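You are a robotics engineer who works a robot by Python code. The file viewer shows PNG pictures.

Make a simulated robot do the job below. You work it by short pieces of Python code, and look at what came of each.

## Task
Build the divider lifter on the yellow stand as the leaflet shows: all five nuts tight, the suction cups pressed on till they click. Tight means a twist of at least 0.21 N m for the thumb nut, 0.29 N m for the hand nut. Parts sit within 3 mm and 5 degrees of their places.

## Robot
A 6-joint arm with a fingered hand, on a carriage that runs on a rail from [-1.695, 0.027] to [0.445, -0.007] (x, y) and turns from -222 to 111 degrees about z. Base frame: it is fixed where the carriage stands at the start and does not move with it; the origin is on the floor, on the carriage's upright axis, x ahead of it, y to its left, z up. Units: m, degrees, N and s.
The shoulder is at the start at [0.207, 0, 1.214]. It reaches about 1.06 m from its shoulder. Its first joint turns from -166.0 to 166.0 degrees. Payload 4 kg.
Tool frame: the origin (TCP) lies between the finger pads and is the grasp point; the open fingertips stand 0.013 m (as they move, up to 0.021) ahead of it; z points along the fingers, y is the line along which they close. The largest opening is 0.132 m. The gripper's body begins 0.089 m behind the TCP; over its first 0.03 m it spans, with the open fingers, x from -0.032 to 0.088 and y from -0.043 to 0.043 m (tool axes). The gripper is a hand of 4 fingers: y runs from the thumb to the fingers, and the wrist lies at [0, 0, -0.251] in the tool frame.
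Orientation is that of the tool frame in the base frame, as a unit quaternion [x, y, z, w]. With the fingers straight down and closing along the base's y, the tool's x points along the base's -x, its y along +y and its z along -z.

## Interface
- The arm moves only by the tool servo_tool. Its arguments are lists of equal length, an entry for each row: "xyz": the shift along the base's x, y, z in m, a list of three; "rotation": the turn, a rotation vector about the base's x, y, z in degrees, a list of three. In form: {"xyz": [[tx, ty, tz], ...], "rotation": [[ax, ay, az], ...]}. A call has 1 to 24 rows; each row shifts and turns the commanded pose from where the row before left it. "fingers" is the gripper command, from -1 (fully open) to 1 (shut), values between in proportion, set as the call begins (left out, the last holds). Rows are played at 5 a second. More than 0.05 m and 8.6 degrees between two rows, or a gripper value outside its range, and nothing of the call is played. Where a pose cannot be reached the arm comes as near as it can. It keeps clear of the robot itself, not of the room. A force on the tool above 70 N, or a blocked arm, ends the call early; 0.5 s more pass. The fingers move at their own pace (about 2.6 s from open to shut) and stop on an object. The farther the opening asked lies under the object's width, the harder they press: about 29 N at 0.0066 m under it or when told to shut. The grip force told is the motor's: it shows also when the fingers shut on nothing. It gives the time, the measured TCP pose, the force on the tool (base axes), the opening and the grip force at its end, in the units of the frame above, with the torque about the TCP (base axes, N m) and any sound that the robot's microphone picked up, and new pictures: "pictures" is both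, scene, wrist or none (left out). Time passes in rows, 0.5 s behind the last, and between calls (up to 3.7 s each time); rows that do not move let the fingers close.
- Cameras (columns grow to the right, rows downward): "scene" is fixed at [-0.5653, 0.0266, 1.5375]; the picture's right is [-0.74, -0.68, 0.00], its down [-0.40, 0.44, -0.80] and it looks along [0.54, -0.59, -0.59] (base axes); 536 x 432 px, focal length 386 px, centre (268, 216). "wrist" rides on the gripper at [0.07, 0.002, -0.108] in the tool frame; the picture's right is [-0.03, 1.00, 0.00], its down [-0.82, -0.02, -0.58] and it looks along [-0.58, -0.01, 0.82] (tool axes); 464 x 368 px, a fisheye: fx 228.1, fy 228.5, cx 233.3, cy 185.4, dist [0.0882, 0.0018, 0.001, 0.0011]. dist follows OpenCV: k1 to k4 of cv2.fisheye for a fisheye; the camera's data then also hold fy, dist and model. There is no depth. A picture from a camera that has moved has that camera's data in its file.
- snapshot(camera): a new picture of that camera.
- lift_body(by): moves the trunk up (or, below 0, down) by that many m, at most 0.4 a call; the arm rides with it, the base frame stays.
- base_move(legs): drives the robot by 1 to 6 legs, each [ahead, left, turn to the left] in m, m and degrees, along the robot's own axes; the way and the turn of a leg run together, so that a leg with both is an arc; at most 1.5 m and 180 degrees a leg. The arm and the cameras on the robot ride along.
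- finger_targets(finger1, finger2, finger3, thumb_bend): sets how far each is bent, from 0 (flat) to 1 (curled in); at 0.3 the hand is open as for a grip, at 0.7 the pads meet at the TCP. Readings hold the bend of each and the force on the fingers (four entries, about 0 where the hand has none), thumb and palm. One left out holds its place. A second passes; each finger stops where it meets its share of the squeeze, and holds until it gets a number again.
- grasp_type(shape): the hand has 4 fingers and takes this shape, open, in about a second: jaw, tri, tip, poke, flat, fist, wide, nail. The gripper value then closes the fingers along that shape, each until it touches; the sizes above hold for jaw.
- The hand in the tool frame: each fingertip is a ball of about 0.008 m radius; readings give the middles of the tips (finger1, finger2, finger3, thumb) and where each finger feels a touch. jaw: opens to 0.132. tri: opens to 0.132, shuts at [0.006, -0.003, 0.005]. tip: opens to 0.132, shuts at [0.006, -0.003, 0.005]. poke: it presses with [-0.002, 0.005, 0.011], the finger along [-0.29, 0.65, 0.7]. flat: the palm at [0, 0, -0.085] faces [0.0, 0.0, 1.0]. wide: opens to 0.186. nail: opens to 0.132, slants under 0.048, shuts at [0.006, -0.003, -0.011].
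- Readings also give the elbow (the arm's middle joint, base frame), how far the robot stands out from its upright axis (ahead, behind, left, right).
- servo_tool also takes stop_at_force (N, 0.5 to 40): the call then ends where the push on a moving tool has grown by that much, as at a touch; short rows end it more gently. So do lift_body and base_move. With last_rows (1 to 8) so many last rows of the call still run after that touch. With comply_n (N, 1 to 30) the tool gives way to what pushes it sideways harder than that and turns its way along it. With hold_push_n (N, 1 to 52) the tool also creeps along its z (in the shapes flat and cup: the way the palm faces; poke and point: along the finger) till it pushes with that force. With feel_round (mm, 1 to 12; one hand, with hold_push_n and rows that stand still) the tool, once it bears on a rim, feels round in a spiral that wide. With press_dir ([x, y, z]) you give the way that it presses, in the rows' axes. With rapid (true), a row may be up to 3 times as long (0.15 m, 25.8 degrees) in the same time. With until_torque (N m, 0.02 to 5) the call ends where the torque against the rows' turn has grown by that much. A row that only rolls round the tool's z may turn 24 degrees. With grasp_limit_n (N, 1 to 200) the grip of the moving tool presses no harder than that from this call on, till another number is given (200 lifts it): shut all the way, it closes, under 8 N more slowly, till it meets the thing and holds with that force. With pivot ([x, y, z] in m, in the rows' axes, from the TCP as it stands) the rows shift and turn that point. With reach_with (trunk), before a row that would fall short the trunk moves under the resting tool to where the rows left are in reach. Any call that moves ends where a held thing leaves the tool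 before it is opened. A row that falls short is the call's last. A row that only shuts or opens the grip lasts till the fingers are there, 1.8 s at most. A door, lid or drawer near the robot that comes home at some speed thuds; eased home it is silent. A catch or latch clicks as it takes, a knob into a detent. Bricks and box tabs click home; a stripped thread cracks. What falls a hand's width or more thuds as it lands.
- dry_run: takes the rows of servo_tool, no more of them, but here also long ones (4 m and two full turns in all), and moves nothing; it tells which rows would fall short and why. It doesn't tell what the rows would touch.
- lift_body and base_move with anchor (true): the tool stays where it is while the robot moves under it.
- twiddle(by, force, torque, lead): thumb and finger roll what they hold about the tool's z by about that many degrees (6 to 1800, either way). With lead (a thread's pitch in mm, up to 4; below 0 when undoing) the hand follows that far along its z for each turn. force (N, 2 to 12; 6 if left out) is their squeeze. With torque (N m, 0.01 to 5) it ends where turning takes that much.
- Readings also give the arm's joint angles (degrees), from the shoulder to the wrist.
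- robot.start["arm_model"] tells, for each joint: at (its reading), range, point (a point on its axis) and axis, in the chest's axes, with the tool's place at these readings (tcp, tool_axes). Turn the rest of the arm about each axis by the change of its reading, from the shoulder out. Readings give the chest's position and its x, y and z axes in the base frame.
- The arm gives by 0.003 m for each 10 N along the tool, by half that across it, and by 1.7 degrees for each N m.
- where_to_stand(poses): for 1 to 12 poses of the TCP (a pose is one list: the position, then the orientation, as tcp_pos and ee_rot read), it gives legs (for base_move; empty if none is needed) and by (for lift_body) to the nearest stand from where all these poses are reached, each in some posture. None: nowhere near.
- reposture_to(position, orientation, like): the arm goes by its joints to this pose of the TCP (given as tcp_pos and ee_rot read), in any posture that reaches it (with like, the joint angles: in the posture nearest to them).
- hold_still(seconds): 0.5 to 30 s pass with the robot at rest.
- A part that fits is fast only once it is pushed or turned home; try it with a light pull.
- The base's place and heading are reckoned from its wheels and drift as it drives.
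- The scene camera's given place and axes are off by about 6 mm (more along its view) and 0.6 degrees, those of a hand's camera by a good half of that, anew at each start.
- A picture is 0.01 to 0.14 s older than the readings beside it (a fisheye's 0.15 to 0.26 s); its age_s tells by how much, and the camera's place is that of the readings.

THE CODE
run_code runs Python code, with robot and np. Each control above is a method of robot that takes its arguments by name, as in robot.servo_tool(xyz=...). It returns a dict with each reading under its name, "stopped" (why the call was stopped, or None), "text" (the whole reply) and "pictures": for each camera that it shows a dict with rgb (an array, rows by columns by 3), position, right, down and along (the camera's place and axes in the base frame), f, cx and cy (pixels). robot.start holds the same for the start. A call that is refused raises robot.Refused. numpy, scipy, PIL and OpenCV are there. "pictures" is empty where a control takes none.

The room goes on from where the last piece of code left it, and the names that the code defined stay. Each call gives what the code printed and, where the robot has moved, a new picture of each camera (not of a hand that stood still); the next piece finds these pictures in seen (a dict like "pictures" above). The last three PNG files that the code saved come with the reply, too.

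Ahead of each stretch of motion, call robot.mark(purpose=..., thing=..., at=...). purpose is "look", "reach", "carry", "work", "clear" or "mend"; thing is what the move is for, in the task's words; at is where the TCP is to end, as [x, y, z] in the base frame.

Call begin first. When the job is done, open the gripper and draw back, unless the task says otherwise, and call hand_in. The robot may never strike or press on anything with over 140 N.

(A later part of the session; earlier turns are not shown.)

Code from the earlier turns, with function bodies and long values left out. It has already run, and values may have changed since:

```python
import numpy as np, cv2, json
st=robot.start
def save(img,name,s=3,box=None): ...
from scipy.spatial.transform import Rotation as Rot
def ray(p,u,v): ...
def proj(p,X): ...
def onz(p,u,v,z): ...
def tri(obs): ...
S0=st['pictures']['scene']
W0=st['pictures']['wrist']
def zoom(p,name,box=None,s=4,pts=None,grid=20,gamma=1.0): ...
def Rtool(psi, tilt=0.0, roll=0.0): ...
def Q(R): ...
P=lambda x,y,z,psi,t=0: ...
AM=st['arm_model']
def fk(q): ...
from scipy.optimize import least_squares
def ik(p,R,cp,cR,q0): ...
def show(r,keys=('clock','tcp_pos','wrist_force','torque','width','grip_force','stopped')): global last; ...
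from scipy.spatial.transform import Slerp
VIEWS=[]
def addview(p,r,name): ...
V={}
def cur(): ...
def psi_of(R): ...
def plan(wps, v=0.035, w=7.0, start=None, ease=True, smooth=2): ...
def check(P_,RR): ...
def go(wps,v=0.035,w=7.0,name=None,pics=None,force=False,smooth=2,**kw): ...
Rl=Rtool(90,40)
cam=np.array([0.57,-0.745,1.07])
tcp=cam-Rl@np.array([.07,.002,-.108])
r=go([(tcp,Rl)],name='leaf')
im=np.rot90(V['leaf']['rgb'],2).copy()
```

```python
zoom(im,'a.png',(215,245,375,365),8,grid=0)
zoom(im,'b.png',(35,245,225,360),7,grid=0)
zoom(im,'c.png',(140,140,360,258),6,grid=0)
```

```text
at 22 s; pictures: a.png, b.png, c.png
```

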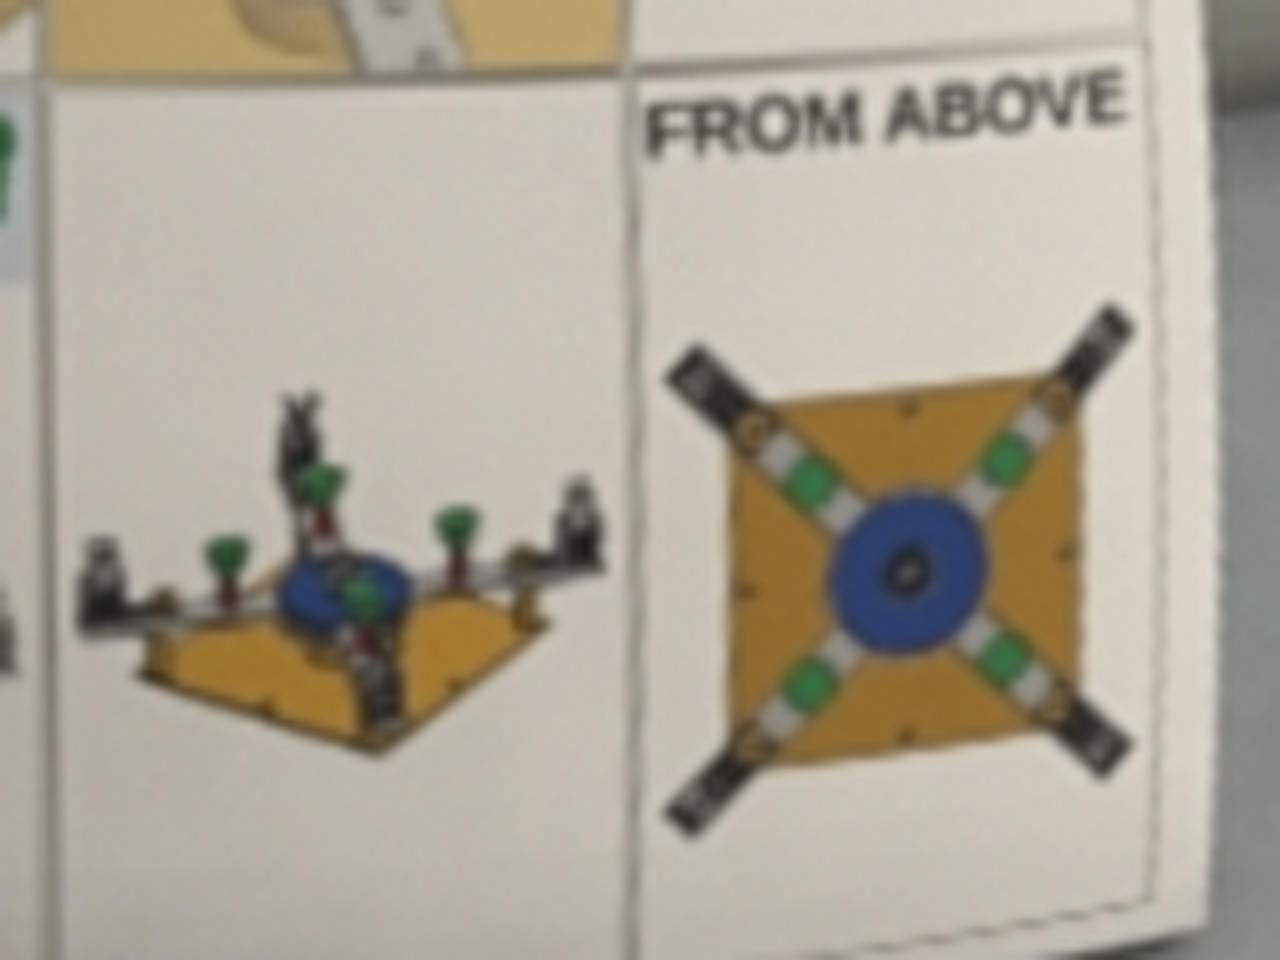

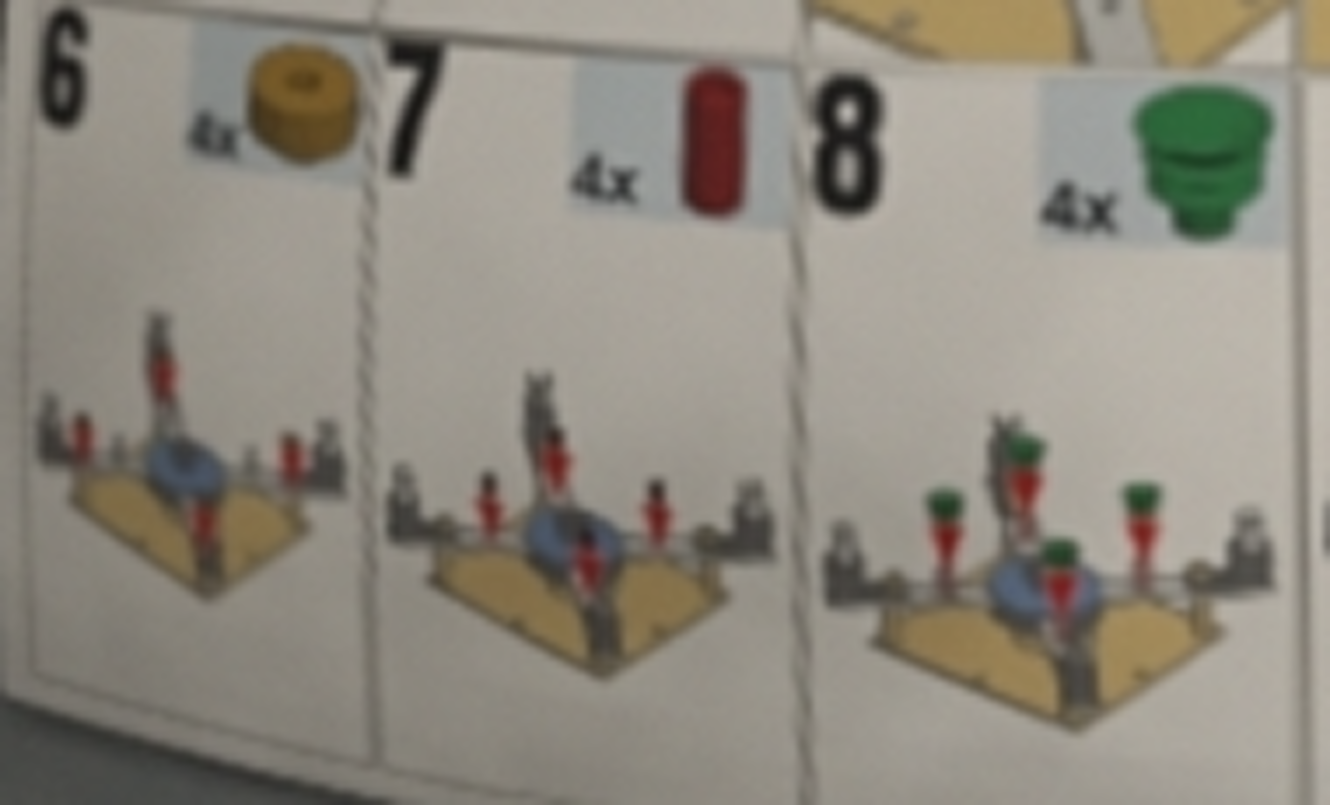

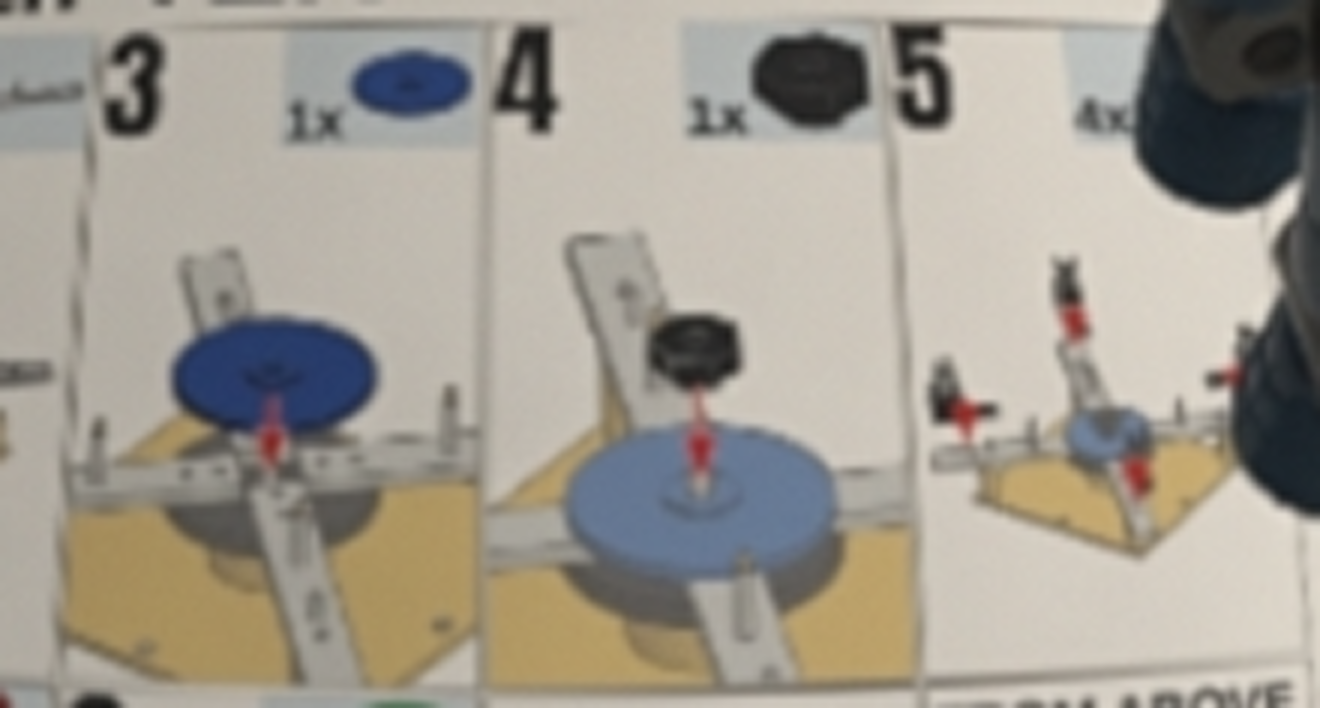

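```python
robot.mark(purpose='reach',thing='first arm',at=[0.595,-0.80,0.92])
r=go([([0.595,-0.79,0.92],Rtool(0))],name='b4h',fingers=-0.15)
print(r['fingertips'])
zoom(V['b4h'],'a.png',s=2.5)
```

```text
{'clock': 26.1, 'tcp_pos': [0.5959, -0.792, 0.9185], 'wrist_force': [0.1, -1.1, -0.5], 'torque': [-0.02, -0.05, -0.02], 'width': 0.0751, 'grip_force': 0.0, 'stopped': None} psi 0.23 z [ 0.    -0.002 -1.   ] q [-40.5, 42.0, 0.0, 79.5, 0.0, 58.3, 41.2]
   | joints allow a turn about the tool's z of: [130.0, -210.0]
   err mm [ 0.9 -2.  -1.5]
[[0.0182, 0.0468, 0.0044], [-0.0186, 0.0452, 0.0053], [-0.018, -0.0447, 0.0056], [0.0176, -0.0458, 0.0055]]
at 26 s; pictures: scene, wrist, a.png
```

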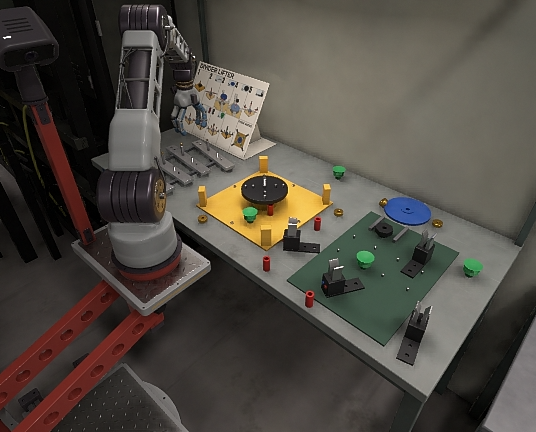

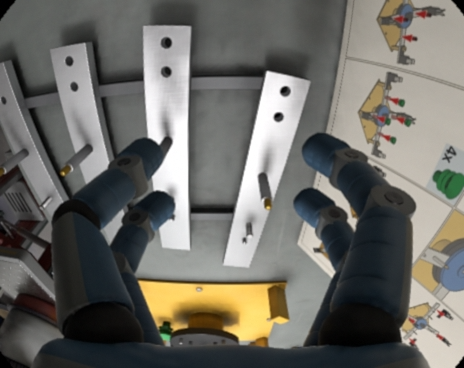

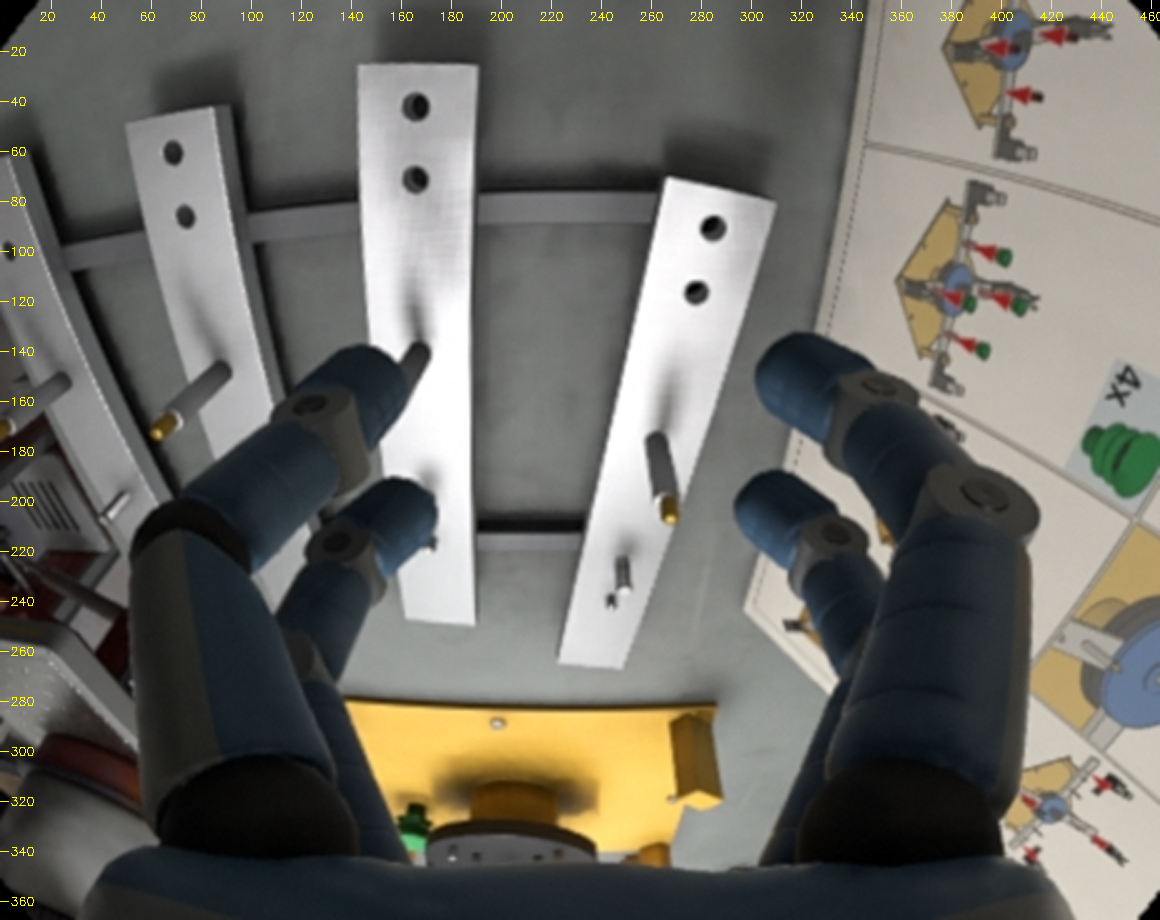

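```python
def blob(p,u,v,r=6,sign=-1):
    g=p['rgb'].astype(float).mean(2); s=6
    x0,y0=int(round(u))-r,int(round(v))-r
    a=g[max(y0,0):y0+2*r+1,max(x0,0):x0+2*r+1]; x0=max(x0,0);y0=max(y0,0)
    a=cv2.resize(a,None,fx=s,fy=s,interpolation=cv2.INTER_CUBIC)
    b=np.median(np.r_[a[0],a[-1],a[:,0],a[:,-1]]); d=sign*(a-b)
    c=d[(r-2)*s:(r+3)*s,(r-2)*s:(r+3)*s]
    m=(d>.4*c.max()).astype(np.uint8); n,l=cv2.connectedComponents(m)
    iy,ix=np.unravel_index(c.argmax(),c.shape); k=l[iy+(r-2)*s,ix+(r-2)*s]
    cs,_=cv2.findContours((l==k).astype(np.uint8),cv2.RETR_EXTERNAL,cv2.CHAIN_APPROX_NONE)
    M=cv2.moments(cv2.convexHull(max(cs,key=len)))
    return np.array([x0+(M['m10']/M['m00']+.5)/s-.5,y0+(M['m01']/M['m00']+.5)/s-.5])
# nominal camera in tool frame
def camR(p): 
    M=np.stack([p['right'],p['down'],p['along']],1); U,_,Vt=np.linalg.svd(M); return U@Vt
Rct=np.mean([v['R'].T@camR(v) for v in VIEWS]+[Rtool(180).T@camR(W0)],0); U,_,Vt=np.linalg.svd(Rct); Rct=U@Vt
tct=np.mean([v['R'].T@(v['position']-v['tcp']) for v in VIEWS],0)
print(Rct,tct,[v['R'].T@(v['position']-v['tcp']) for v in VIEWS])
zoom(V['w1'],'a.png',(0,0,240,240),5)
zoom(V['b4h'],'b.png',(140,10,320,280),4.5)
```

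```text
[[-0.0243 -0.8168 -0.5764]
 [ 0.9997 -0.0195 -0.0145]
 [ 0.0006 -0.5766  0.817 ]] [ 0.0702  0.0014 -0.1086] [array([ 0.0698,  0.0016, -0.1081]), array([ 0.0703,  0.0019, -0.1096]), array([ 0.0706,  0.0007, -0.1081])]
at 26 s; pictures: a.png, b.png
```

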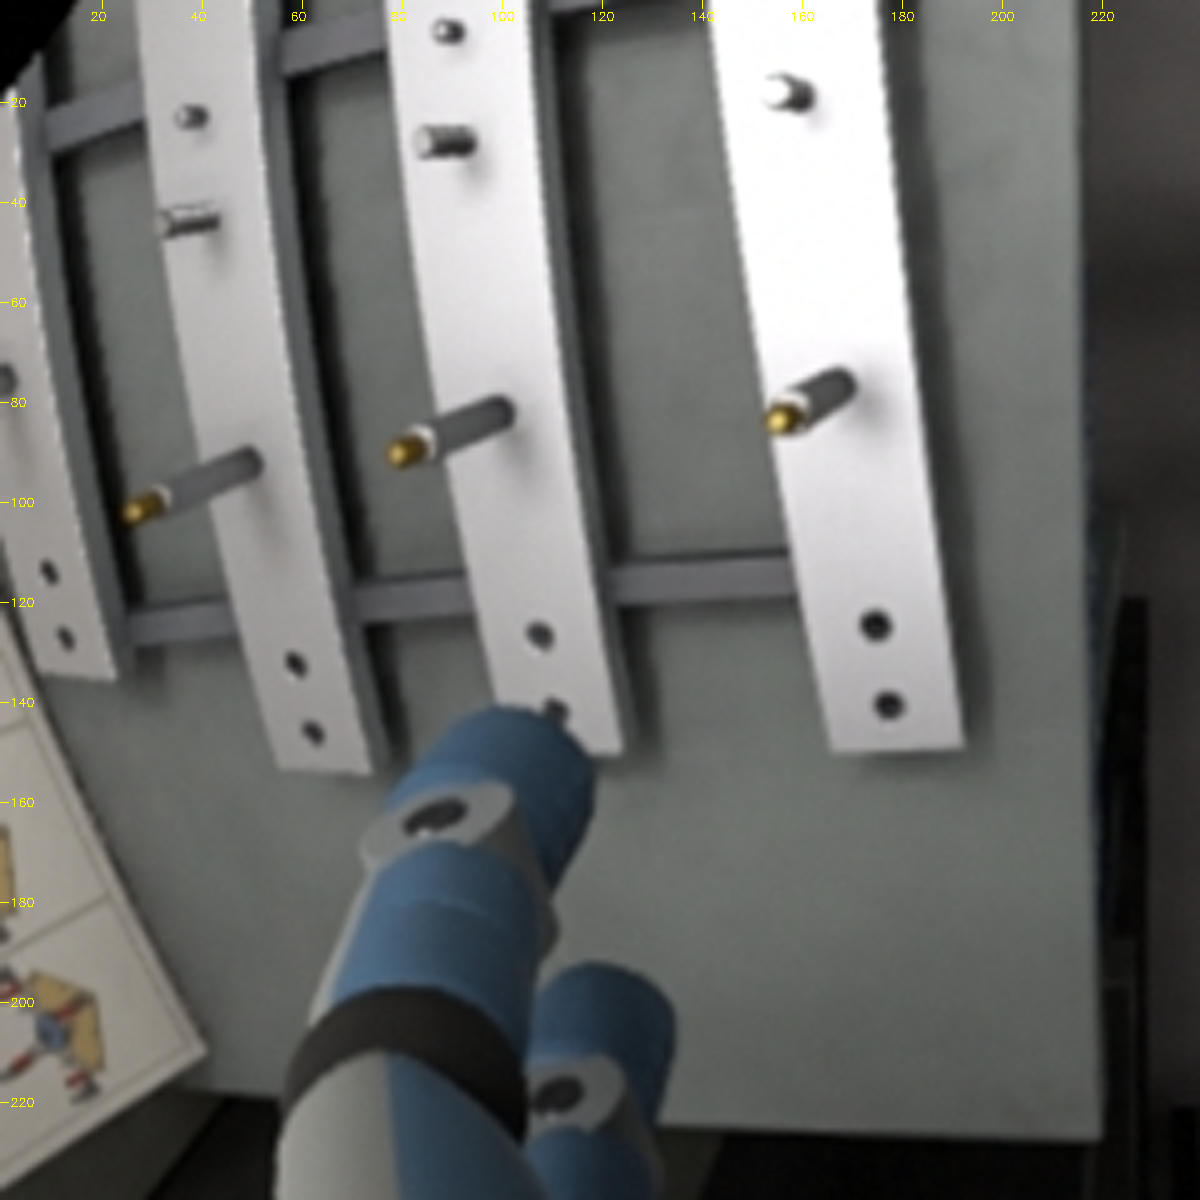

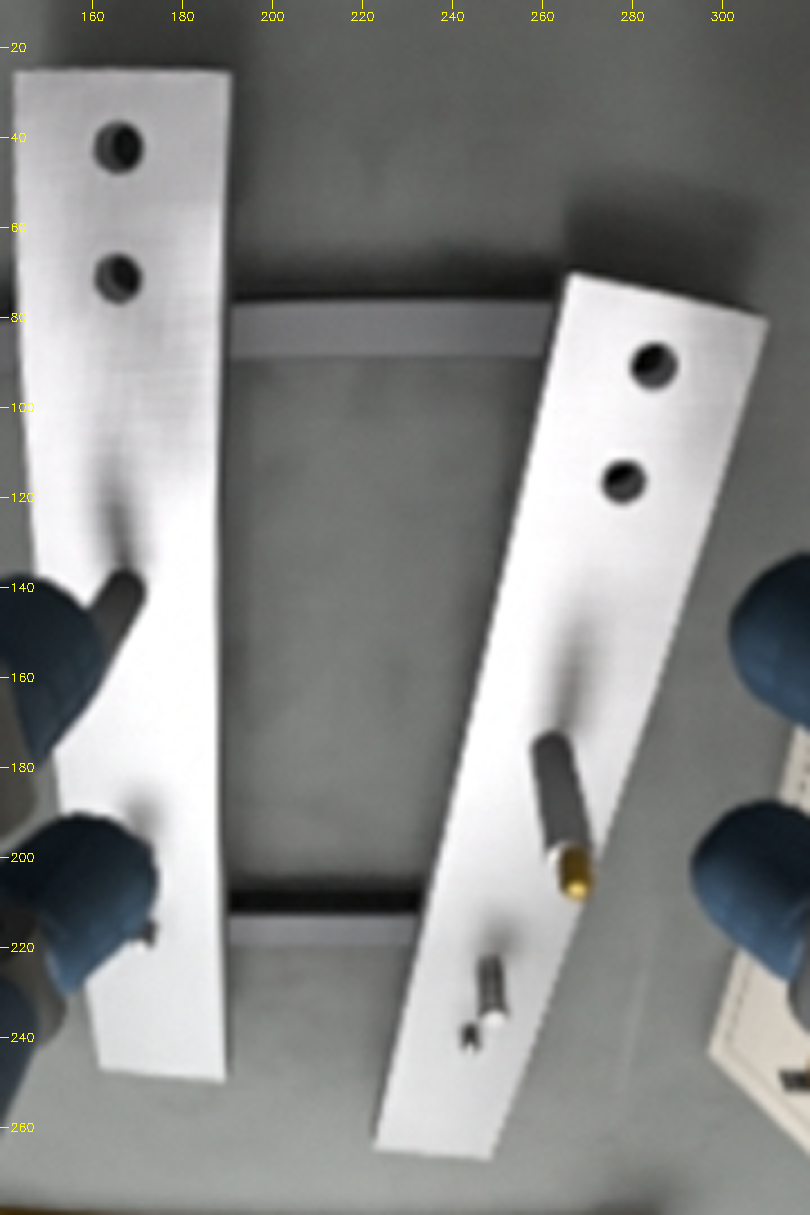

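```python
s_=robot.snapshot(camera='wrist'); print(s_.keys(), s_['text'], s_['pictures']['wrist']['position'],V['b4h']['position'],seen['wrist']['position'])
V['w0']=dict(W0); V['w0']['name']='w0'
OBS=[]  # (view,landmark,u,v,sigma)
def ob(view,lm,u,v,sig=0.5,snap=0,sign=-1):
    if snap: u,v=blob(V[view],u,v,snap,sign)
    global OBS
    OBS=[o for o in OBS if not(o[0]==view and o[1]==lm)]
    OBS.append((view,lm,float(u),float(v),sig))
for l,u,v in [('b1a',177,140.3),('b1b',174.5,124.3),('b2b',107.3,126.3),('b3a',62,146),('b3b',58.5,132),('b4a',12.5,127),('b4b',9.2,113.7)]: ob('w1',l,u,v,.3,5)
for l,u,v in [('b1a',200.3,112),('b1b',198.8,100.7),('b2a',152.2,113.8),('b2b',151,102.8),('b3a',113.3,118.5),('b3b',111.8,107.8),('b4a',72.5,105),('b4b',71,95)]: ob('w0',l,u,v,.3,4)
for l,u,v in [('b2a',68.5,60.5),('b2b',73.5,86),('b3a',165.7,42),('b3b',165.7,71.3),('b4a',284.7,90.7),('b4b',278,116.3)]: ob('b4h',l,u,v,.3,8)
ob('w1','b2t',79.8,90.2,.7);ob('b4h','b2t',61.8,173,.7);ob('w0','b2t',139,75.3,.7)
ob('b4h','b4t',267.4,206.5,.7);ob('w0','b4t',54,69.3,.7)
ob('w1','b1t',155.3,83.6,.7);ob('w0','b1t',190.7,71.4,.7)
ob('w1','leafBL',41.2,210,1.); ob('w1','tabc',219.7,227.3,.7);ob('w0','tabc',228.8,182.5,.7)
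ob('w0','leafBR',38.5,12.5,1);ob('b4h','leafBR',296.8,243.5,1)
CAL=np.zeros(6); LM={}; VC={}; FREE={'w0':'s0'}; STAND={}
def corr(p,cal=None,vc=None,stand=None):
    cal=CAL if cal is None else cal
    R=camR(p); q=dict(p)
    pos=np.array(p['position'])+R@Rct.T@cal[:3]; R=R@Rct.T@Rot.from_rotvec(cal[3:]).as_matrix()@Rct
    if vc is not None:
        pos=pos+vc[:3]; R=Rot.from_rotvec(vc[3:]).as_matrix()@R
    if stand is not None:
        Z=Rot.from_euler('z',stand[2]).as_matrix(); pos=Z@pos+[stand[0],stand[1],0]; R=Z@R
    q.update(position=pos,right=R[:,0],down=R[:,1],along=R[:,2]); return q
def BA(extra=None,verbose=True,ps=.0005,rs=.0012):
    global CAL
    lms=sorted({o[1] for o in OBS if sum(x[1]==o[1] for x in OBS)>1}); vs=sorted({o[0] for o in OBS}); ss=sorted(set(FREE.values()))
    for l in lms:
        if l not in LM: LM[l]=tri([(corr(V[o[0]]),o[2],o[3]) for o in OBS if o[1]==l])[0]
    x0=np.r_[CAL,np.concatenate([LM[l] for l in lms]),np.concatenate([VC.get(v,np.zeros(6)) for v in vs]),np.concatenate([STAND.get(s,np.zeros(3)) for s in ss])]
    by={v:[o for o in OBS if o[0]==v and o[1] in lms] for v in vs}
    def un(x):
        n=6+3*len(lms); m=n+6*len(vs)
        return x[:6],dict(zip(lms,x[6:n].reshape(-1,3))),dict(zip(vs,x[n:m].reshape(-1,6))),dict(zip(ss,x[m:].reshape(-1,3)))
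    def f(x,det=False):
        cal,L,vc,sd=un(x); res=[cal[:3]/.003,cal[3:]/.005]; D={}
        for v in vs:
            res+=[vc[v][:3]/ps,vc[v][3:]/rs]
            if not by[v]: continue
            p=corr(V[v],cal,vc[v],sd.get(FREE.get(v)))
            e=proj(p,np.array([L[o[1]] for o in by[v]]))-np.array([o[2:4] for o in by[v]])
            D[v]={o[1]:np.round(k,1).tolist() for o,k in zip(by[v],e)}
            res.append((e/np.array([o[4] for o in by[v]])[:,None]).ravel())
        for s in ss: res.append(sd[s]/[.02,.02,.03])
        if extra: res.append(np.array(extra(L,cal)))
        return D if det else np.concatenate(res)
    r=least_squares(f,x0,x_scale=.001,loss='soft_l1',f_scale=2.5)
    cal,L,vc,sd=un(r.x); CAL=cal.copy(); LM.update(L); VC.update(vc); STAND.update(sd)
    C=np.linalg.inv(r.jac.T@r.jac); sg=np.sqrt(np.diag(C))
    print('cal mm',CAL[:3]*1e3,'deg',np.degrees(CAL[3:]),'sd',sg[:3]*1e3,np.degrees(sg[3:6]),'cost',r.cost,'stand',sd)
    if verbose:
        for v,d in f(r.x,True).items(): print(v,np.round(vc[v][:3]*1e3,1),np.round(np.degrees(vc[v][3:]),2),d)
        for i,l in enumerate(lms): print(l,L[l],np.round(sg[6+3*i:9+3*i]*1e3,1))
def ex1(L,cal):
    ks=['b1a','b1b','b2a','b2b','b3a','b3b','b4a','b4b']; z=np.array([L[k][2] for k in ks])
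    d=np.array([np.linalg.norm(L[b+'a']-L[b+'b']) for b in('b1','b2','b3','b4')])
    return np.r_[(z-z.mean())/.0002,(d-d.mean())/.0001]
BA(ex1)
print([np.linalg.norm(LM[b+'a']-LM[b+'b']) for b in('b1','b2','b3','b4')])
```

```text
dict_keys(['stopped', 'text', 'taken', 'pictures']) taken [ 0.6665 -0.7922  1.0266] [ 0.6665 -0.7922  1.0266] [ 0.6665 -0.7922  1.0266]
cal mm [2.4151 0.0099 0.0007] deg [0.1593 0.0473 0.061 ] sd [1.3213 1.4674 3.    ] [0.1568 0.2177 0.2784] cost 1.9908856764178724 stand {'s0': array([ 0.0007,  0.0022, -0.0025])}
b4h [ 0.   0.  -0.1] [-0.   -0.    0.02] {'b2a': [0.0, 0.1], 'b2b': [0.1, 0.0], 'b3a': [-0.0, -0.1], 'b3b': [-0.0, 0.0], 'b4a': [-0.0, -0.1], 'b4b': [-0.0, -0.0], 'b2t': [0.1, 0.1], 'b4t': [-0.0, -0.0], 'leafBR': [0.1, 0.1]}
w0 [ 0.   0.  -0.1] [ 0.01  0.   -0.  ] {'b1a': [-0.1, -0.1], 'b1b': [-0.1, -0.0], 'b2a': [0.0, 0.1], 'b2b': [0.0, 0.0], 'b3a': [0.0, -0.1], 'b3b': [-0.0, 0.1], 'b4a': [0.0, 0.1], 'b4b': [0.0, -0.1], 'b2t': [0.2, 0.2], 'b4t': [-0.1, -0.0], 'b1t': [0.1, 0.2], 'tabc': [0.0, 0.0], 'leafBR': [0.2, 0.0]}
w1 [-0.  -0.   0.2] [-0.02 -0.01 -0.03] {'b1a': [0.1, 0.1], 'b1b': [0.1, 0.0], 'b2b': [0.1, 0.1], 'b3a': [-0.0, -0.0], 'b3b': [-0.1, 0.0], 'b4a': [-0.1, -0.1], 'b4b': [-0.1, -0.1], 'b2t': [-0.0, -0.0], 'b1t': [-0.0, -0.1], 'tabc': [-0.0, -0.0]}
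b1a [ 0.6719 -0.5413  0.8293] [0.8 0.8 3.4]
b1b [ 0.6481 -0.542   0.8293] [0.8 0.8 3.4]
b1t [ 0.5825 -0.5431  0.8816] [1.6 2.9 9.7]
b2a [ 0.6694 -0.6445  0.8293] [0.6 0.7 3.4]
b2b [ 0.6456 -0.643   0.8293] [0.6 0.6 3.3]
b2t [ 0.5808 -0.638   0.8781] [0.7 0.8 3.3]
b3a [ 0.671  -0.7381  0.8293] [0.8 0.9 3.4]
b3b [ 0.6474 -0.7352  0.8293] [0.8 0.8 3.4]
b4a [ 0.6282 -0.8352  0.8293] [1.1 1.4 3.4]
b4b [ 0.6048 -0.8308  0.8293] [1.1 1.3 3.4]
b4t [ 0.5401 -0.8192  0.8757] [1.7 1.5 3.6]
leafBR [ 0.4112 -0.8804  0.8106] [3.1 2.6 4.5]
tabc [ 0.8656 -0.4904  0.8055] [8.  2.  9.5]
[np.float64(0.02381064741830387), np.float64(0.023815437712970334), np.float64(0.023811515600023873), np.float64(0.023803917439328845)]
at 26 s; pictures: none, as the robot has not moved
```

```python
def toolpose(p,vc=None):
    R=camR(p)@Rct.T; t=np.array(p['position'])-R@tct
    return t,R
def C(name): return corr(V[name],CAL,VC.get(name),STAND.get(FREE.get(name)))
def sphere_pts(p,c,rad,n=16):
    o=np.array(p['position']); d=c-o; D=np.linalg.norm(d); d/=D
    a=np.cross(d,[0.3,0.5,0.8]);a/=np.linalg.norm(a);b=np.cross(d,a); s=rad/D; t=np.linspace(0,2*np.pi,n,endpoint=False)
    return proj(p,o+np.sqrt(1-s*s)*d+s*(np.outer(np.cos(t),a)+np.outer(np.sin(t),b)))
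p=C('b4h'); t,R=toolpose(V['b4h'])
pts=np.vstack([sphere_pts(corr(V['b4h']),t+R@np.array(f),.008) for f in last['fingertips']])
zoom(p,'a.png',(100,115,370,240),4.5,pts,gamma=.6)
zb=LM['b4a'][2]
cs=[onz(p,u,v,zb) for u,v in [(265.7,69.6),(310,80.4),(248.7,266.7),(222.3,264.6)]]
print(np.array(cs)); print([np.linalg.norm(cs[i]-cs[(i+1)%4]) for i in range(4)])
cs3=[onz(p,u,v,zb) for u,v in [(142.3,25),(190.7,25.2),(189.5,249.5),(161.5,246.5)]]
print(np.array(cs3)); print([np.linalg.norm(cs3[i]-cs3[(i+1)%4]) for i in range(4)])
for c in (cs,cs3):
    d=(c[0]+c[1]-c[2]-c[3]); print(np.degrees(np.arctan2(d[1],d[0])))
print(onz(p,261.8,176,zb),onz(p,248.3,223.8,zb),onz(p,243.7,238,zb))
for z in (.82,.818,.816): print(onz(p,225,76,z),onz(p,225,88.5,z),onz(p,210,212.5,z),onz(p,210,219.3,z))
```

```text
[[ 0.6458 -0.818   0.8293]
 [ 0.6381 -0.8565  0.8293]
 [ 0.3841 -0.8091  0.8293]
 [ 0.3902 -0.7705  0.8293]]
[np.float64(0.03921986407104171), np.float64(0.2583747384381908), np.float64(0.03903527954778318), np.float64(0.2599879646860625)]
[[ 0.6871 -0.72    0.8293]
 [ 0.6826 -0.7591  0.8293]
 [ 0.4248 -0.7274  0.8293]
 [ 0.4299 -0.6887  0.8293]]
[np.float64(0.03938336640393483), np.float64(0.2597582095499144), np.float64(0.03903555974880394), np.float64(0.2590878060285328)]
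-10.553733923941632
-6.973782308249258
[ 0.5417 -0.8188  0.8293] [ 0.4735 -0.8063  0.8293] [ 0.448  -0.801   0.8293]
[ 0.6394 -0.7841  0.82  ] [ 0.6284 -0.7838  0.82  ] [ 0.4842 -0.76    0.82  ] [ 0.4729 -0.7591  0.82  ]
[ 0.6391 -0.7841  0.818 ] [ 0.628  -0.7837  0.818 ] [ 0.4825 -0.7597  0.818 ] [ 0.471  -0.7587  0.818 ]
[ 0.6388 -0.784   0.816 ] [ 0.6276 -0.7836  0.816 ] [ 0.4807 -0.7594  0.816 ] [ 0.4691 -0.7584  0.816 ]
at 26 s; pictures: a.png
```

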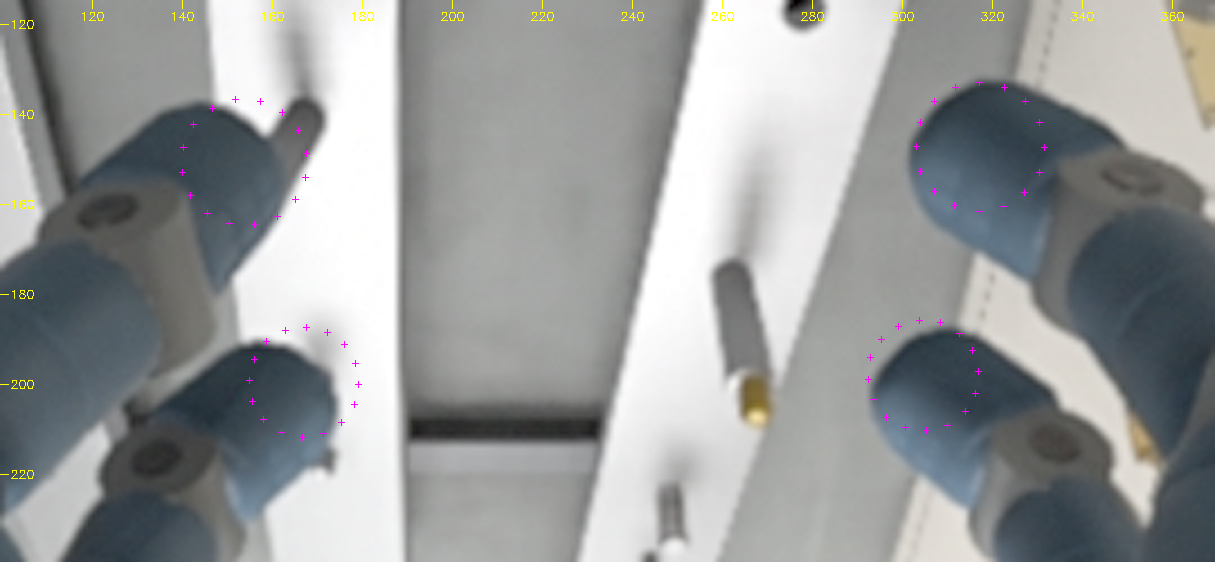

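```python
fo=lambda w: float(np.clip((0.0657-w)/0.066,-1,1))
def dirv(a): return np.array([np.cos(np.radians(a)),np.sin(np.radians(a)),0.])
GD=0.079
a=-10.55; g=LM['b4a']-GD*dirv(a)+np.array([0,0.0007,0]); g[2]=0.829
robot.mark(purpose='reach',thing='first arm',at=g.tolist())
r=go([(g+[0,0,.045],Rtool(a)),(g,None)],v=.02,name='b4g',fingers=fo(.06))
print(r['fingertips'],r['finger forces'])
zoom(V['b4g'],'a.png',s=2.5,pts=proj(C('b4g'),np.array([LM['b4a'],LM['b4b'],LM['b4t'],LM['b3a'],LM['b3b']])))
```

```text
{'clock': 28.2, 'tcp_pos': [0.5492, -0.8199, 0.8271], 'wrist_force': [0.0, -0.6, 0.2], 'torque': [0.01, -0.01, -0.02], 'width': 0.0589, 'grip_force': 0.1, 'stopped': None} psi -10.67 z [ 0.002 -0.    -1.   ] q [-35.7, 47.8, 0.0, 84.1, 0.2, 48.1, 47.2]
   | joints allow a turn about the tool's z of: [120.0, -220.0]
   err mm [-1.4  0.2 -1.9]
[[0.0186, 0.0381, 0.0045], [-0.0183, 0.0378, 0.0055], [-0.0182, -0.0383, 0.0052], [0.0181, -0.0373, 0.0053]] [0.0, 0.0, 0.0, 0.0, 0.0, 0.0]
at 28 s; pictures: scene, wrist, a.png
```

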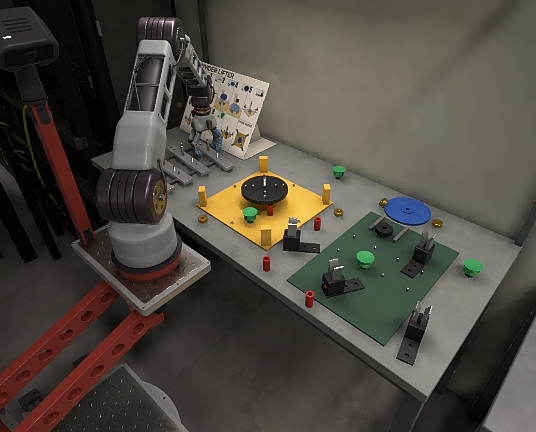

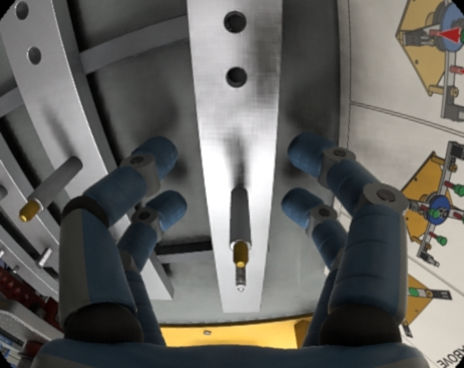

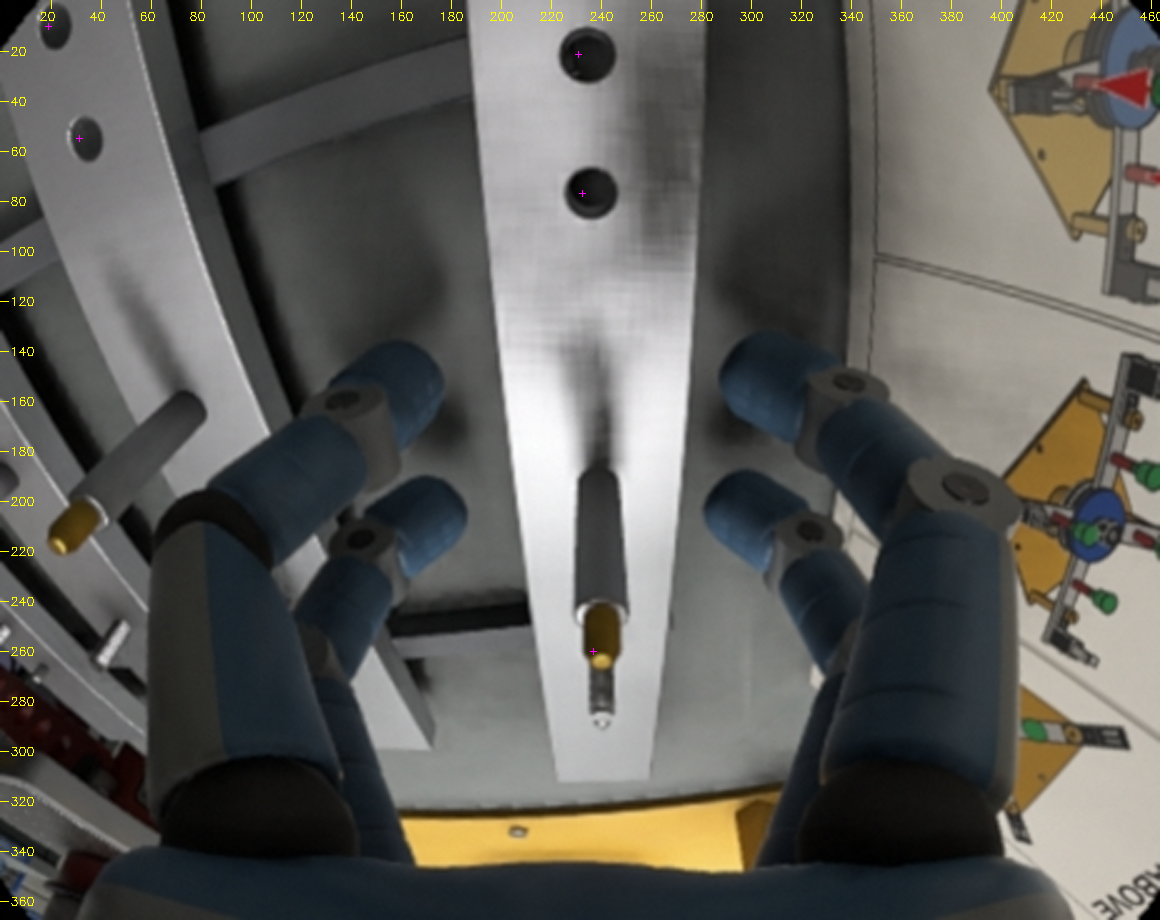

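```python
for l,u,v in [('b4a',234,21.3),('b4b',235.5,76.5)]: ob('b4g',l,u,v,.3,14)
for l,u,v in [('b3b',33.7,55)]: ob('b4g',l,u,v,.5,11)
ob('b4g','b4t',240,263.5,1.0)
BA(ex1,ps=.0008)
for n in ('w1','leaf','b4h','b4g'):
    t,R=toolpose(V[n]); print(n,V[n]['tcp'],t,np.degrees(Rot.from_matrix(R@V[n]['R'].T).as_rotvec()), 'BA',t+VC.get(n,np.zeros(6))[:3])
q=last['joint angles'];cp=np.array(last['chest position']);cR=np.array(last['chest axes']).T
print(cp+cR@fk(q)[0],last['text'])
```

```text
cal mm [ 2.1844 -0.4757  0.0233] deg [0.1082 0.1362 0.0587] sd [1.3126 1.3436 3.    ] [0.1589 0.2093 0.274 ] cost 5.122770842774288 stand {'s0': array([ 0.0005,  0.0015, -0.0018])}
b4g [ 0.3  0.7 -0.1] [ 0.01 -0.01 -0.03] {'b4a': [0.0, -0.0], 'b4b': [-0.0, 0.2], 'b3b': [-0.2, -0.4], 'b4t': [-0.2, -0.8]}
b4h [-0.2 -0.7 -0.3] [-0.02  0.01  0.04] {'b2a': [0.0, 0.1], 'b2b': [0.1, 0.0], 'b3a': [-0.0, 0.0], 'b3b': [-0.0, 0.1], 'b4a': [-0.0, -0.2], 'b4b': [0.1, -0.2], 'b2t': [0.0, 0.0], 'b4t': [-0.1, 0.8], 'leafBR': [0.1, 0.1]}
w0 [ 0.   0.  -0.1] [ 0.    0.01 -0.  ] {'b1a': [-0.1, -0.1], 'b1b': [-0.1, 0.0], 'b2a': [0.1, 0.1], 'b2b': [0.1, 0.0], 'b3a': [0.0, -0.2], 'b3b': [-0.0, -0.0], 'b4a': [-0.0, 0.1], 'b4b': [0.0, -0.1], 'b2t': [0.2, 0.2], 'b4t': [-0.5, 0.3], 'b1t': [0.1, 0.2], 'tabc': [0.0, 0.0], 'leafBR': [0.3, 0.0]}
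w1 [-0.1  0.   0.4] [-0.02 -0.   -0.02] {'b1a': [0.0, 0.1], 'b1b': [0.0, -0.0], 'b2b': [0.1, 0.1], 'b3a': [-0.0, -0.1], 'b3b': [-0.0, -0.0], 'b4a': [-0.1, -0.0], 'b4b': [-0.1, 0.0], 'b2t': [-0.1, -0.1], 'b1t': [-0.0, -0.1], 'tabc': [-0.0, -0.0]}
b1a [ 0.6717 -0.5416  0.8288] [0.9 0.8 3.2]
b1b [ 0.6479 -0.5423  0.8288] [0.9 0.8 3.2]
b1t [ 0.5824 -0.5437  0.8808] [1.7 2.9 9.7]
b2a [ 0.6692 -0.6448  0.8288] [0.7 0.8 3.2]
b2b [ 0.6454 -0.6434  0.8288] [0.7 0.7 3.2]
b2t [ 0.5806 -0.6385  0.8777] [0.8 0.9 3.2]
b3a [ 0.6708 -0.7384  0.8288] [0.9 0.9 3.2]
b3b [ 0.6471 -0.7356  0.8287] [0.8 0.8 3.2]
b4a [ 0.6281 -0.8357  0.8288] [1.1 1.2 3.2]
b4b [ 0.6048 -0.8314  0.8288] [1.1 1.2 3.2]
b4t [ 0.5405 -0.8193  0.8772] [1.5 1.3 3.3]
leafBR [ 0.4111 -0.881   0.8103] [3.1 2.5 4.3]
tabc [ 0.8649 -0.4905  0.8055] [8.  2.  9.5]
w1 [ 0.6156 -0.4611  1.0117] [ 0.6161 -0.4608  1.0113] [ 0.0364 -0.0326 -0.004 ] BA [ 0.616  -0.4608  1.0117]
leaf [ 0.5671 -0.8681  1.0335] [ 0.5675 -0.8674  1.0342] [ 0.0199 -0.0426 -0.0547] BA [ 0.5675 -0.8674  1.0342]
b4h [ 0.5959 -0.792   0.9185] [ 0.5964 -0.7914  0.9179] [ 0.0061 -0.0667  0.0937] BA [ 0.5962 -0.7921  0.9177]
b4g [ 0.5492 -0.8199  0.8271] [ 0.549  -0.8201  0.8269] [0.0309 0.0177 0.0674] BA [ 0.5493 -0.8194  0.8268]
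[ 0.5474 -0.819   0.8264] clock: 28.2
tcp_pos: [0.5492, -0.8199, 0.8271]
ee_rot: [0.996, -0.093, 0.001, 0.0]
wrist_force: [0.0, -0.6, 0.2]
torque: [0.01, -0.01, -0.02]
width: 0.0589
grip_force: 0.1
shape: jaw
bend: [0.52, 0.52, 0.52, 0.52]
finger forces: [0.0, 0.0, 0.0, 0.0, 0.0, 0.0]
fingertips: [[0.0186, 0.0381, 0.0045], [-0.0183, 0.0378, 0.0055], [-0.0182, -0.0383, 0.0052], [0.0181, -0.0373, 0.0053]]
joint angles: [-35.7, 47.8, 0.0, 84.1, 0.2, 48.1, 47.2]
elbow: [0.3655, -0.5747, 1.2978]
joints allow a turn about the tool's z of: [120.0, -220.0]
trunk travel left (down, up): [-0.359, 0.269]
robot x, y, heading: [0.1517, -0.0043, -88.9]
stands out: [0.897, 0.3, 0.524, 2.083]
chest position: [0.16, -0.3001, 1.044]
chest axes: [[0.0174, -0.9998, 0.0], [0.9998, 0.0174, 0.0], [0.0, 0.0, 1.0]]
at 28 s; pictures: none, as the robot has not moved
```

```python
def toolcam(cal=None):
    cal=CAL if cal is None else cal
    p=dict(V['b4g']); R=Rot.from_rotvec(cal[3:]).as_matrix()@Rct
    p.update(position=tct+cal[:3],right=R[:,0],down=R[:,1],along=R[:,2]); return p
def ex_f(L,cal):
    p=toolcam(cal)
    return np.array([onz(p,232.3,152,.004)[1]/.0004,onz(p,233.7,205,.004)[1]/.0004])
ex2=lambda L,cal: np.r_[ex1(L,cal),ex_f(L,cal)]
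BA(ex2,False,ps=.0008)
def rel(d,n=1,rot=(0,0,0),name=None,**kw):
    r=robot.servo_tool(xyz=[(np.array(d,float)/n).tolist()]*n,rotation=[(np.array(rot,float)/n).tolist()]*n,**kw); show(r)
    if name: V[name]=addview(robot.snapshot(camera='wrist')['pictures']['wrist'],r,name)
    return r
p,R=cur()
r=rel(R[:,1]*.0027+[0,0,.001],1,fingers=fo(.042))
r=rel([0,0,0],1,fingers=1)
print(r['fingertips'],r['finger forces']); print(r['text'])
robot.mark(purpose='carry',thing='first arm',at=[0.55,-0.82,0.87])
r=rel([0,0,.04],4,name='b4l')
print(r['fingertips'],r['finger forces'])
zoom(V['b4l'],'a.png',s=2.5)
```

```text
cal mm [2.7714 1.0104 0.2373] deg [0.2168 0.0874 0.0117] sd [1.2235 0.5416 2.9973] [0.133  0.2041 0.2597] cost 5.895610930424473 stand {'s0': array([ 0.0004,  0.0015, -0.0019])}
{'clock': 28.9, 'tcp_pos': [0.5487, -0.823, 0.8292], 'wrist_force': [-1.6, 0.7, 0.7], 'torque': [0.0, 0.02, 0.02], 'width': 0.044, 'grip_force': 0.0, 'stopped': None} psi -10.67 z [ 0.004 -0.    -1.   ] q [-35.6, 47.8, 0.0, 83.5, 0.2, 48.5, 47.0]
   | joints allow a turn about the tool's z of: [120.0, -220.0]
{'clock': 29.6, 'tcp_pos': [0.5498, -0.821, 0.8285], 'wrist_force': [0.3, -0.1, 0.9], 'torque': [-0.01, -0.01, 0.04], 'width': 0.0372, 'grip_force': 29.2, 'stopped': None} psi -10.67 z [ 0.002 -0.    -1.   ] q [-35.6, 47.9, 0.0, 83.6, 0.2, 48.5, 47.0]
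   | mean force: [0.16, -0.37, -0.34]
   | touch: [[0.0182, 0.0201, 0.0042], [-0.0181, 0.0203, 0.004], [-0.0179, -0.02, 0.0041], [0.0182, -0.0211, 0.0046]]
   | joints allow a turn about the tool's z of: [120.0, -220.0]
[[0.0184, 0.0246, 0.0035], [-0.018, 0.0253, 0.0033], [-0.018, -0.0234, 0.0035], [0.0179, -0.0241, 0.0042]] [24.4, 24.9, 24.7, 0.0, 24.7, 0.0]
clock: 29.6
tcp_pos: [0.5498, -0.821, 0.8285]
ee_rot: [0.996, -0.093, 0.001, 0.0]
wrist_force: [0.3, -0.1, 0.9]
mean force: [0.16, -0.37, -0.34]
torque: [-0.01, -0.01, 0.04]
width: 0.0372
grip_force: 29.2
shape: jaw
bend: [0.6, 0.6, 0.61, 0.59]
finger forces: [24.4, 24.9, 24.7, 0.0, 24.7, 0.0]
fingertips: [[0.0184, 0.0246, 0.0035], [-0.018, 0.0253, 0.0033], [-0.018, -0.0234, 0.0035], [0.0179, -0.0241, 0.0042]]
touch: [[0.0182, 0.0201, 0.0042], [-0.0181, 0.0203, 0.004], [-0.0179, -0.02, 0.0041], [0.0182, -0.0211, 0.0046]]
joint angles: [-35.6, 47.9, 0.0, 83.6, 0.2, 48.5, 47.0]
elbow: [0.3642, -0.5721, 1.2984]
joints allow a turn about the tool's z of: [120.0, -220.0]
trunk travel left (down, up): [-0.359, 0.269]
robot x, y, heading: [0.1517, -0.0043, -88.9]
stands out: [0.894, 0.3, 0.524, 2.083]
chest position: [0.16, -0.3002, 1.044]
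chest axes: [[0.0174, -0.9998, 0.0], [0.9998, 0.0174, 0.0], [0.0, 0.0, 1.0]]
{'clock': 30.9, 'tcp_pos': [0.5497, -0.8222, 0.8698], 'wrist_force': [0.7, 0.2, -4.0], 'torque': [-0.05, -0.14, 0.0], 'width': 0.0372, 'grip_force': 28.6, 'stopped': None} psi -10.55 z [ 0.008 -0.001 -1.   ] q [-35.6, 44.6, 0.0, 82.8, 0.4, 52.3, 47.0]
   | touch: [[0.0178, 0.0199, 0.0039], [-0.0182, 0.0194, 0.0057], [-0.0177, -0.0198, 0.0056], [0.0183, -0.0195, 0.0041]]
   | joints allow a turn about the tool's z of: [120.0, -220.0]
[[0.0184, 0.0246, 0.0035], [-0.018, 0.0253, 0.0033], [-0.018, -0.0234, 0.0035], [0.0179, -0.0241, 0.0042]] [24.8, 22.4, 21.6, 0.1, 25.3, 0.1]
at 31 s; pictures: scene, wrist, a.png
```

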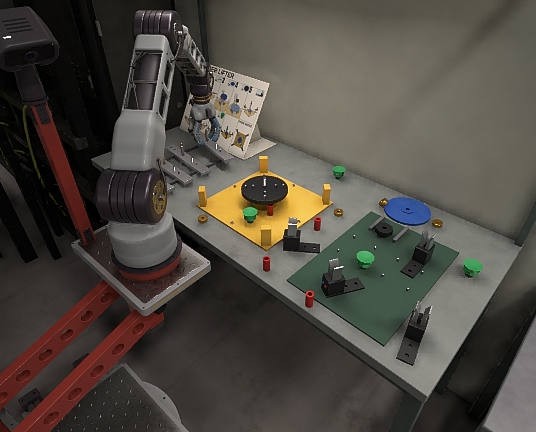

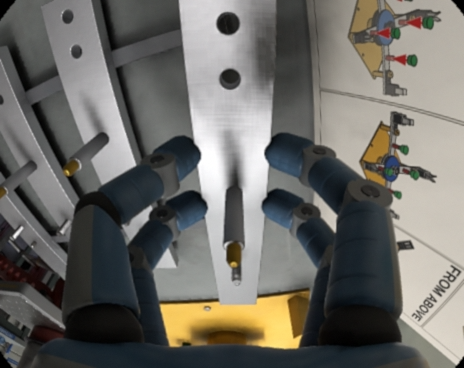

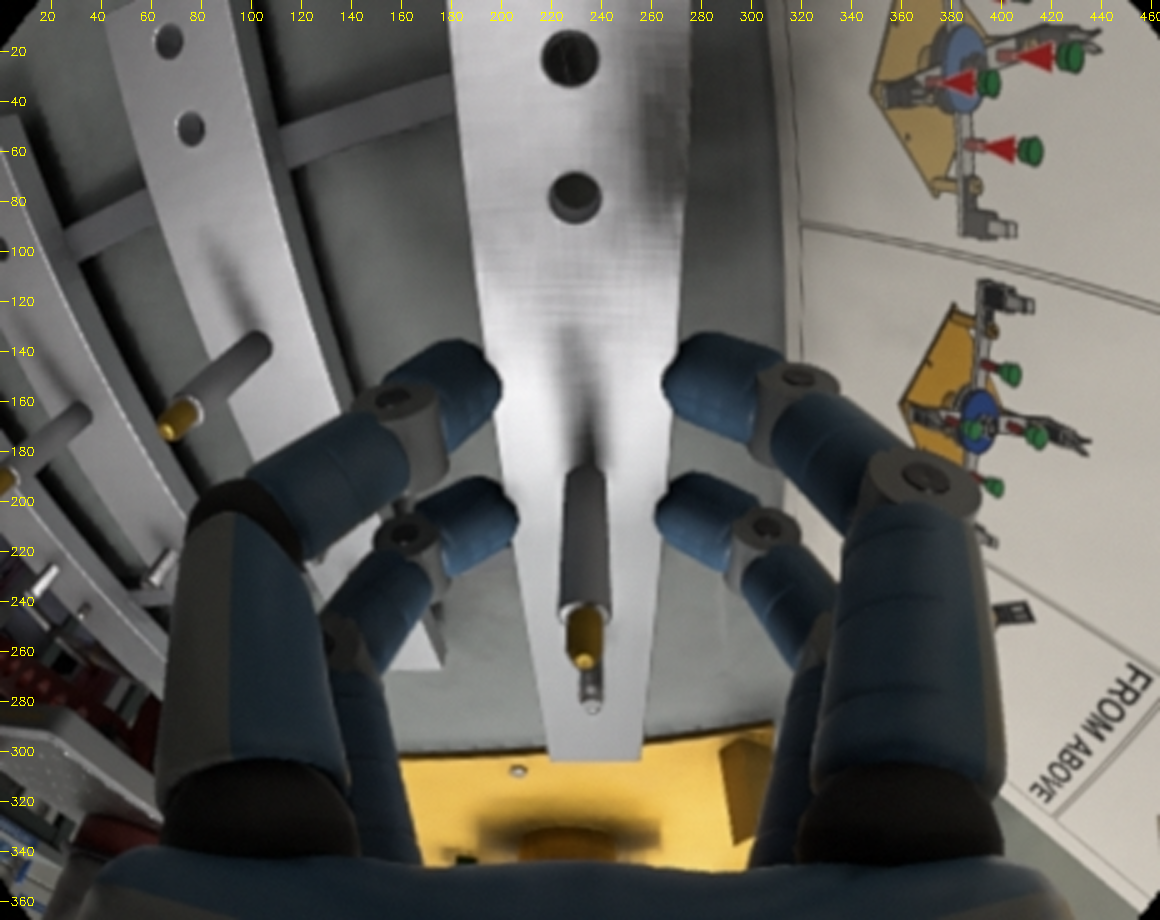

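```python
zoom(V['b4g'],'a.png',(200,170,280,320),7,grid=10)
zoom(V['b4l'],'b.png',(195,170,275,320),7,grid=10)
print(blob(V['b4l'],227.3,22.7,14),blob(V['b4l'],229,78,14))
```

```text
[227.7941  23.0387] [229.6273  78.5629]
at 31 s; pictures: a.png, b.png
```

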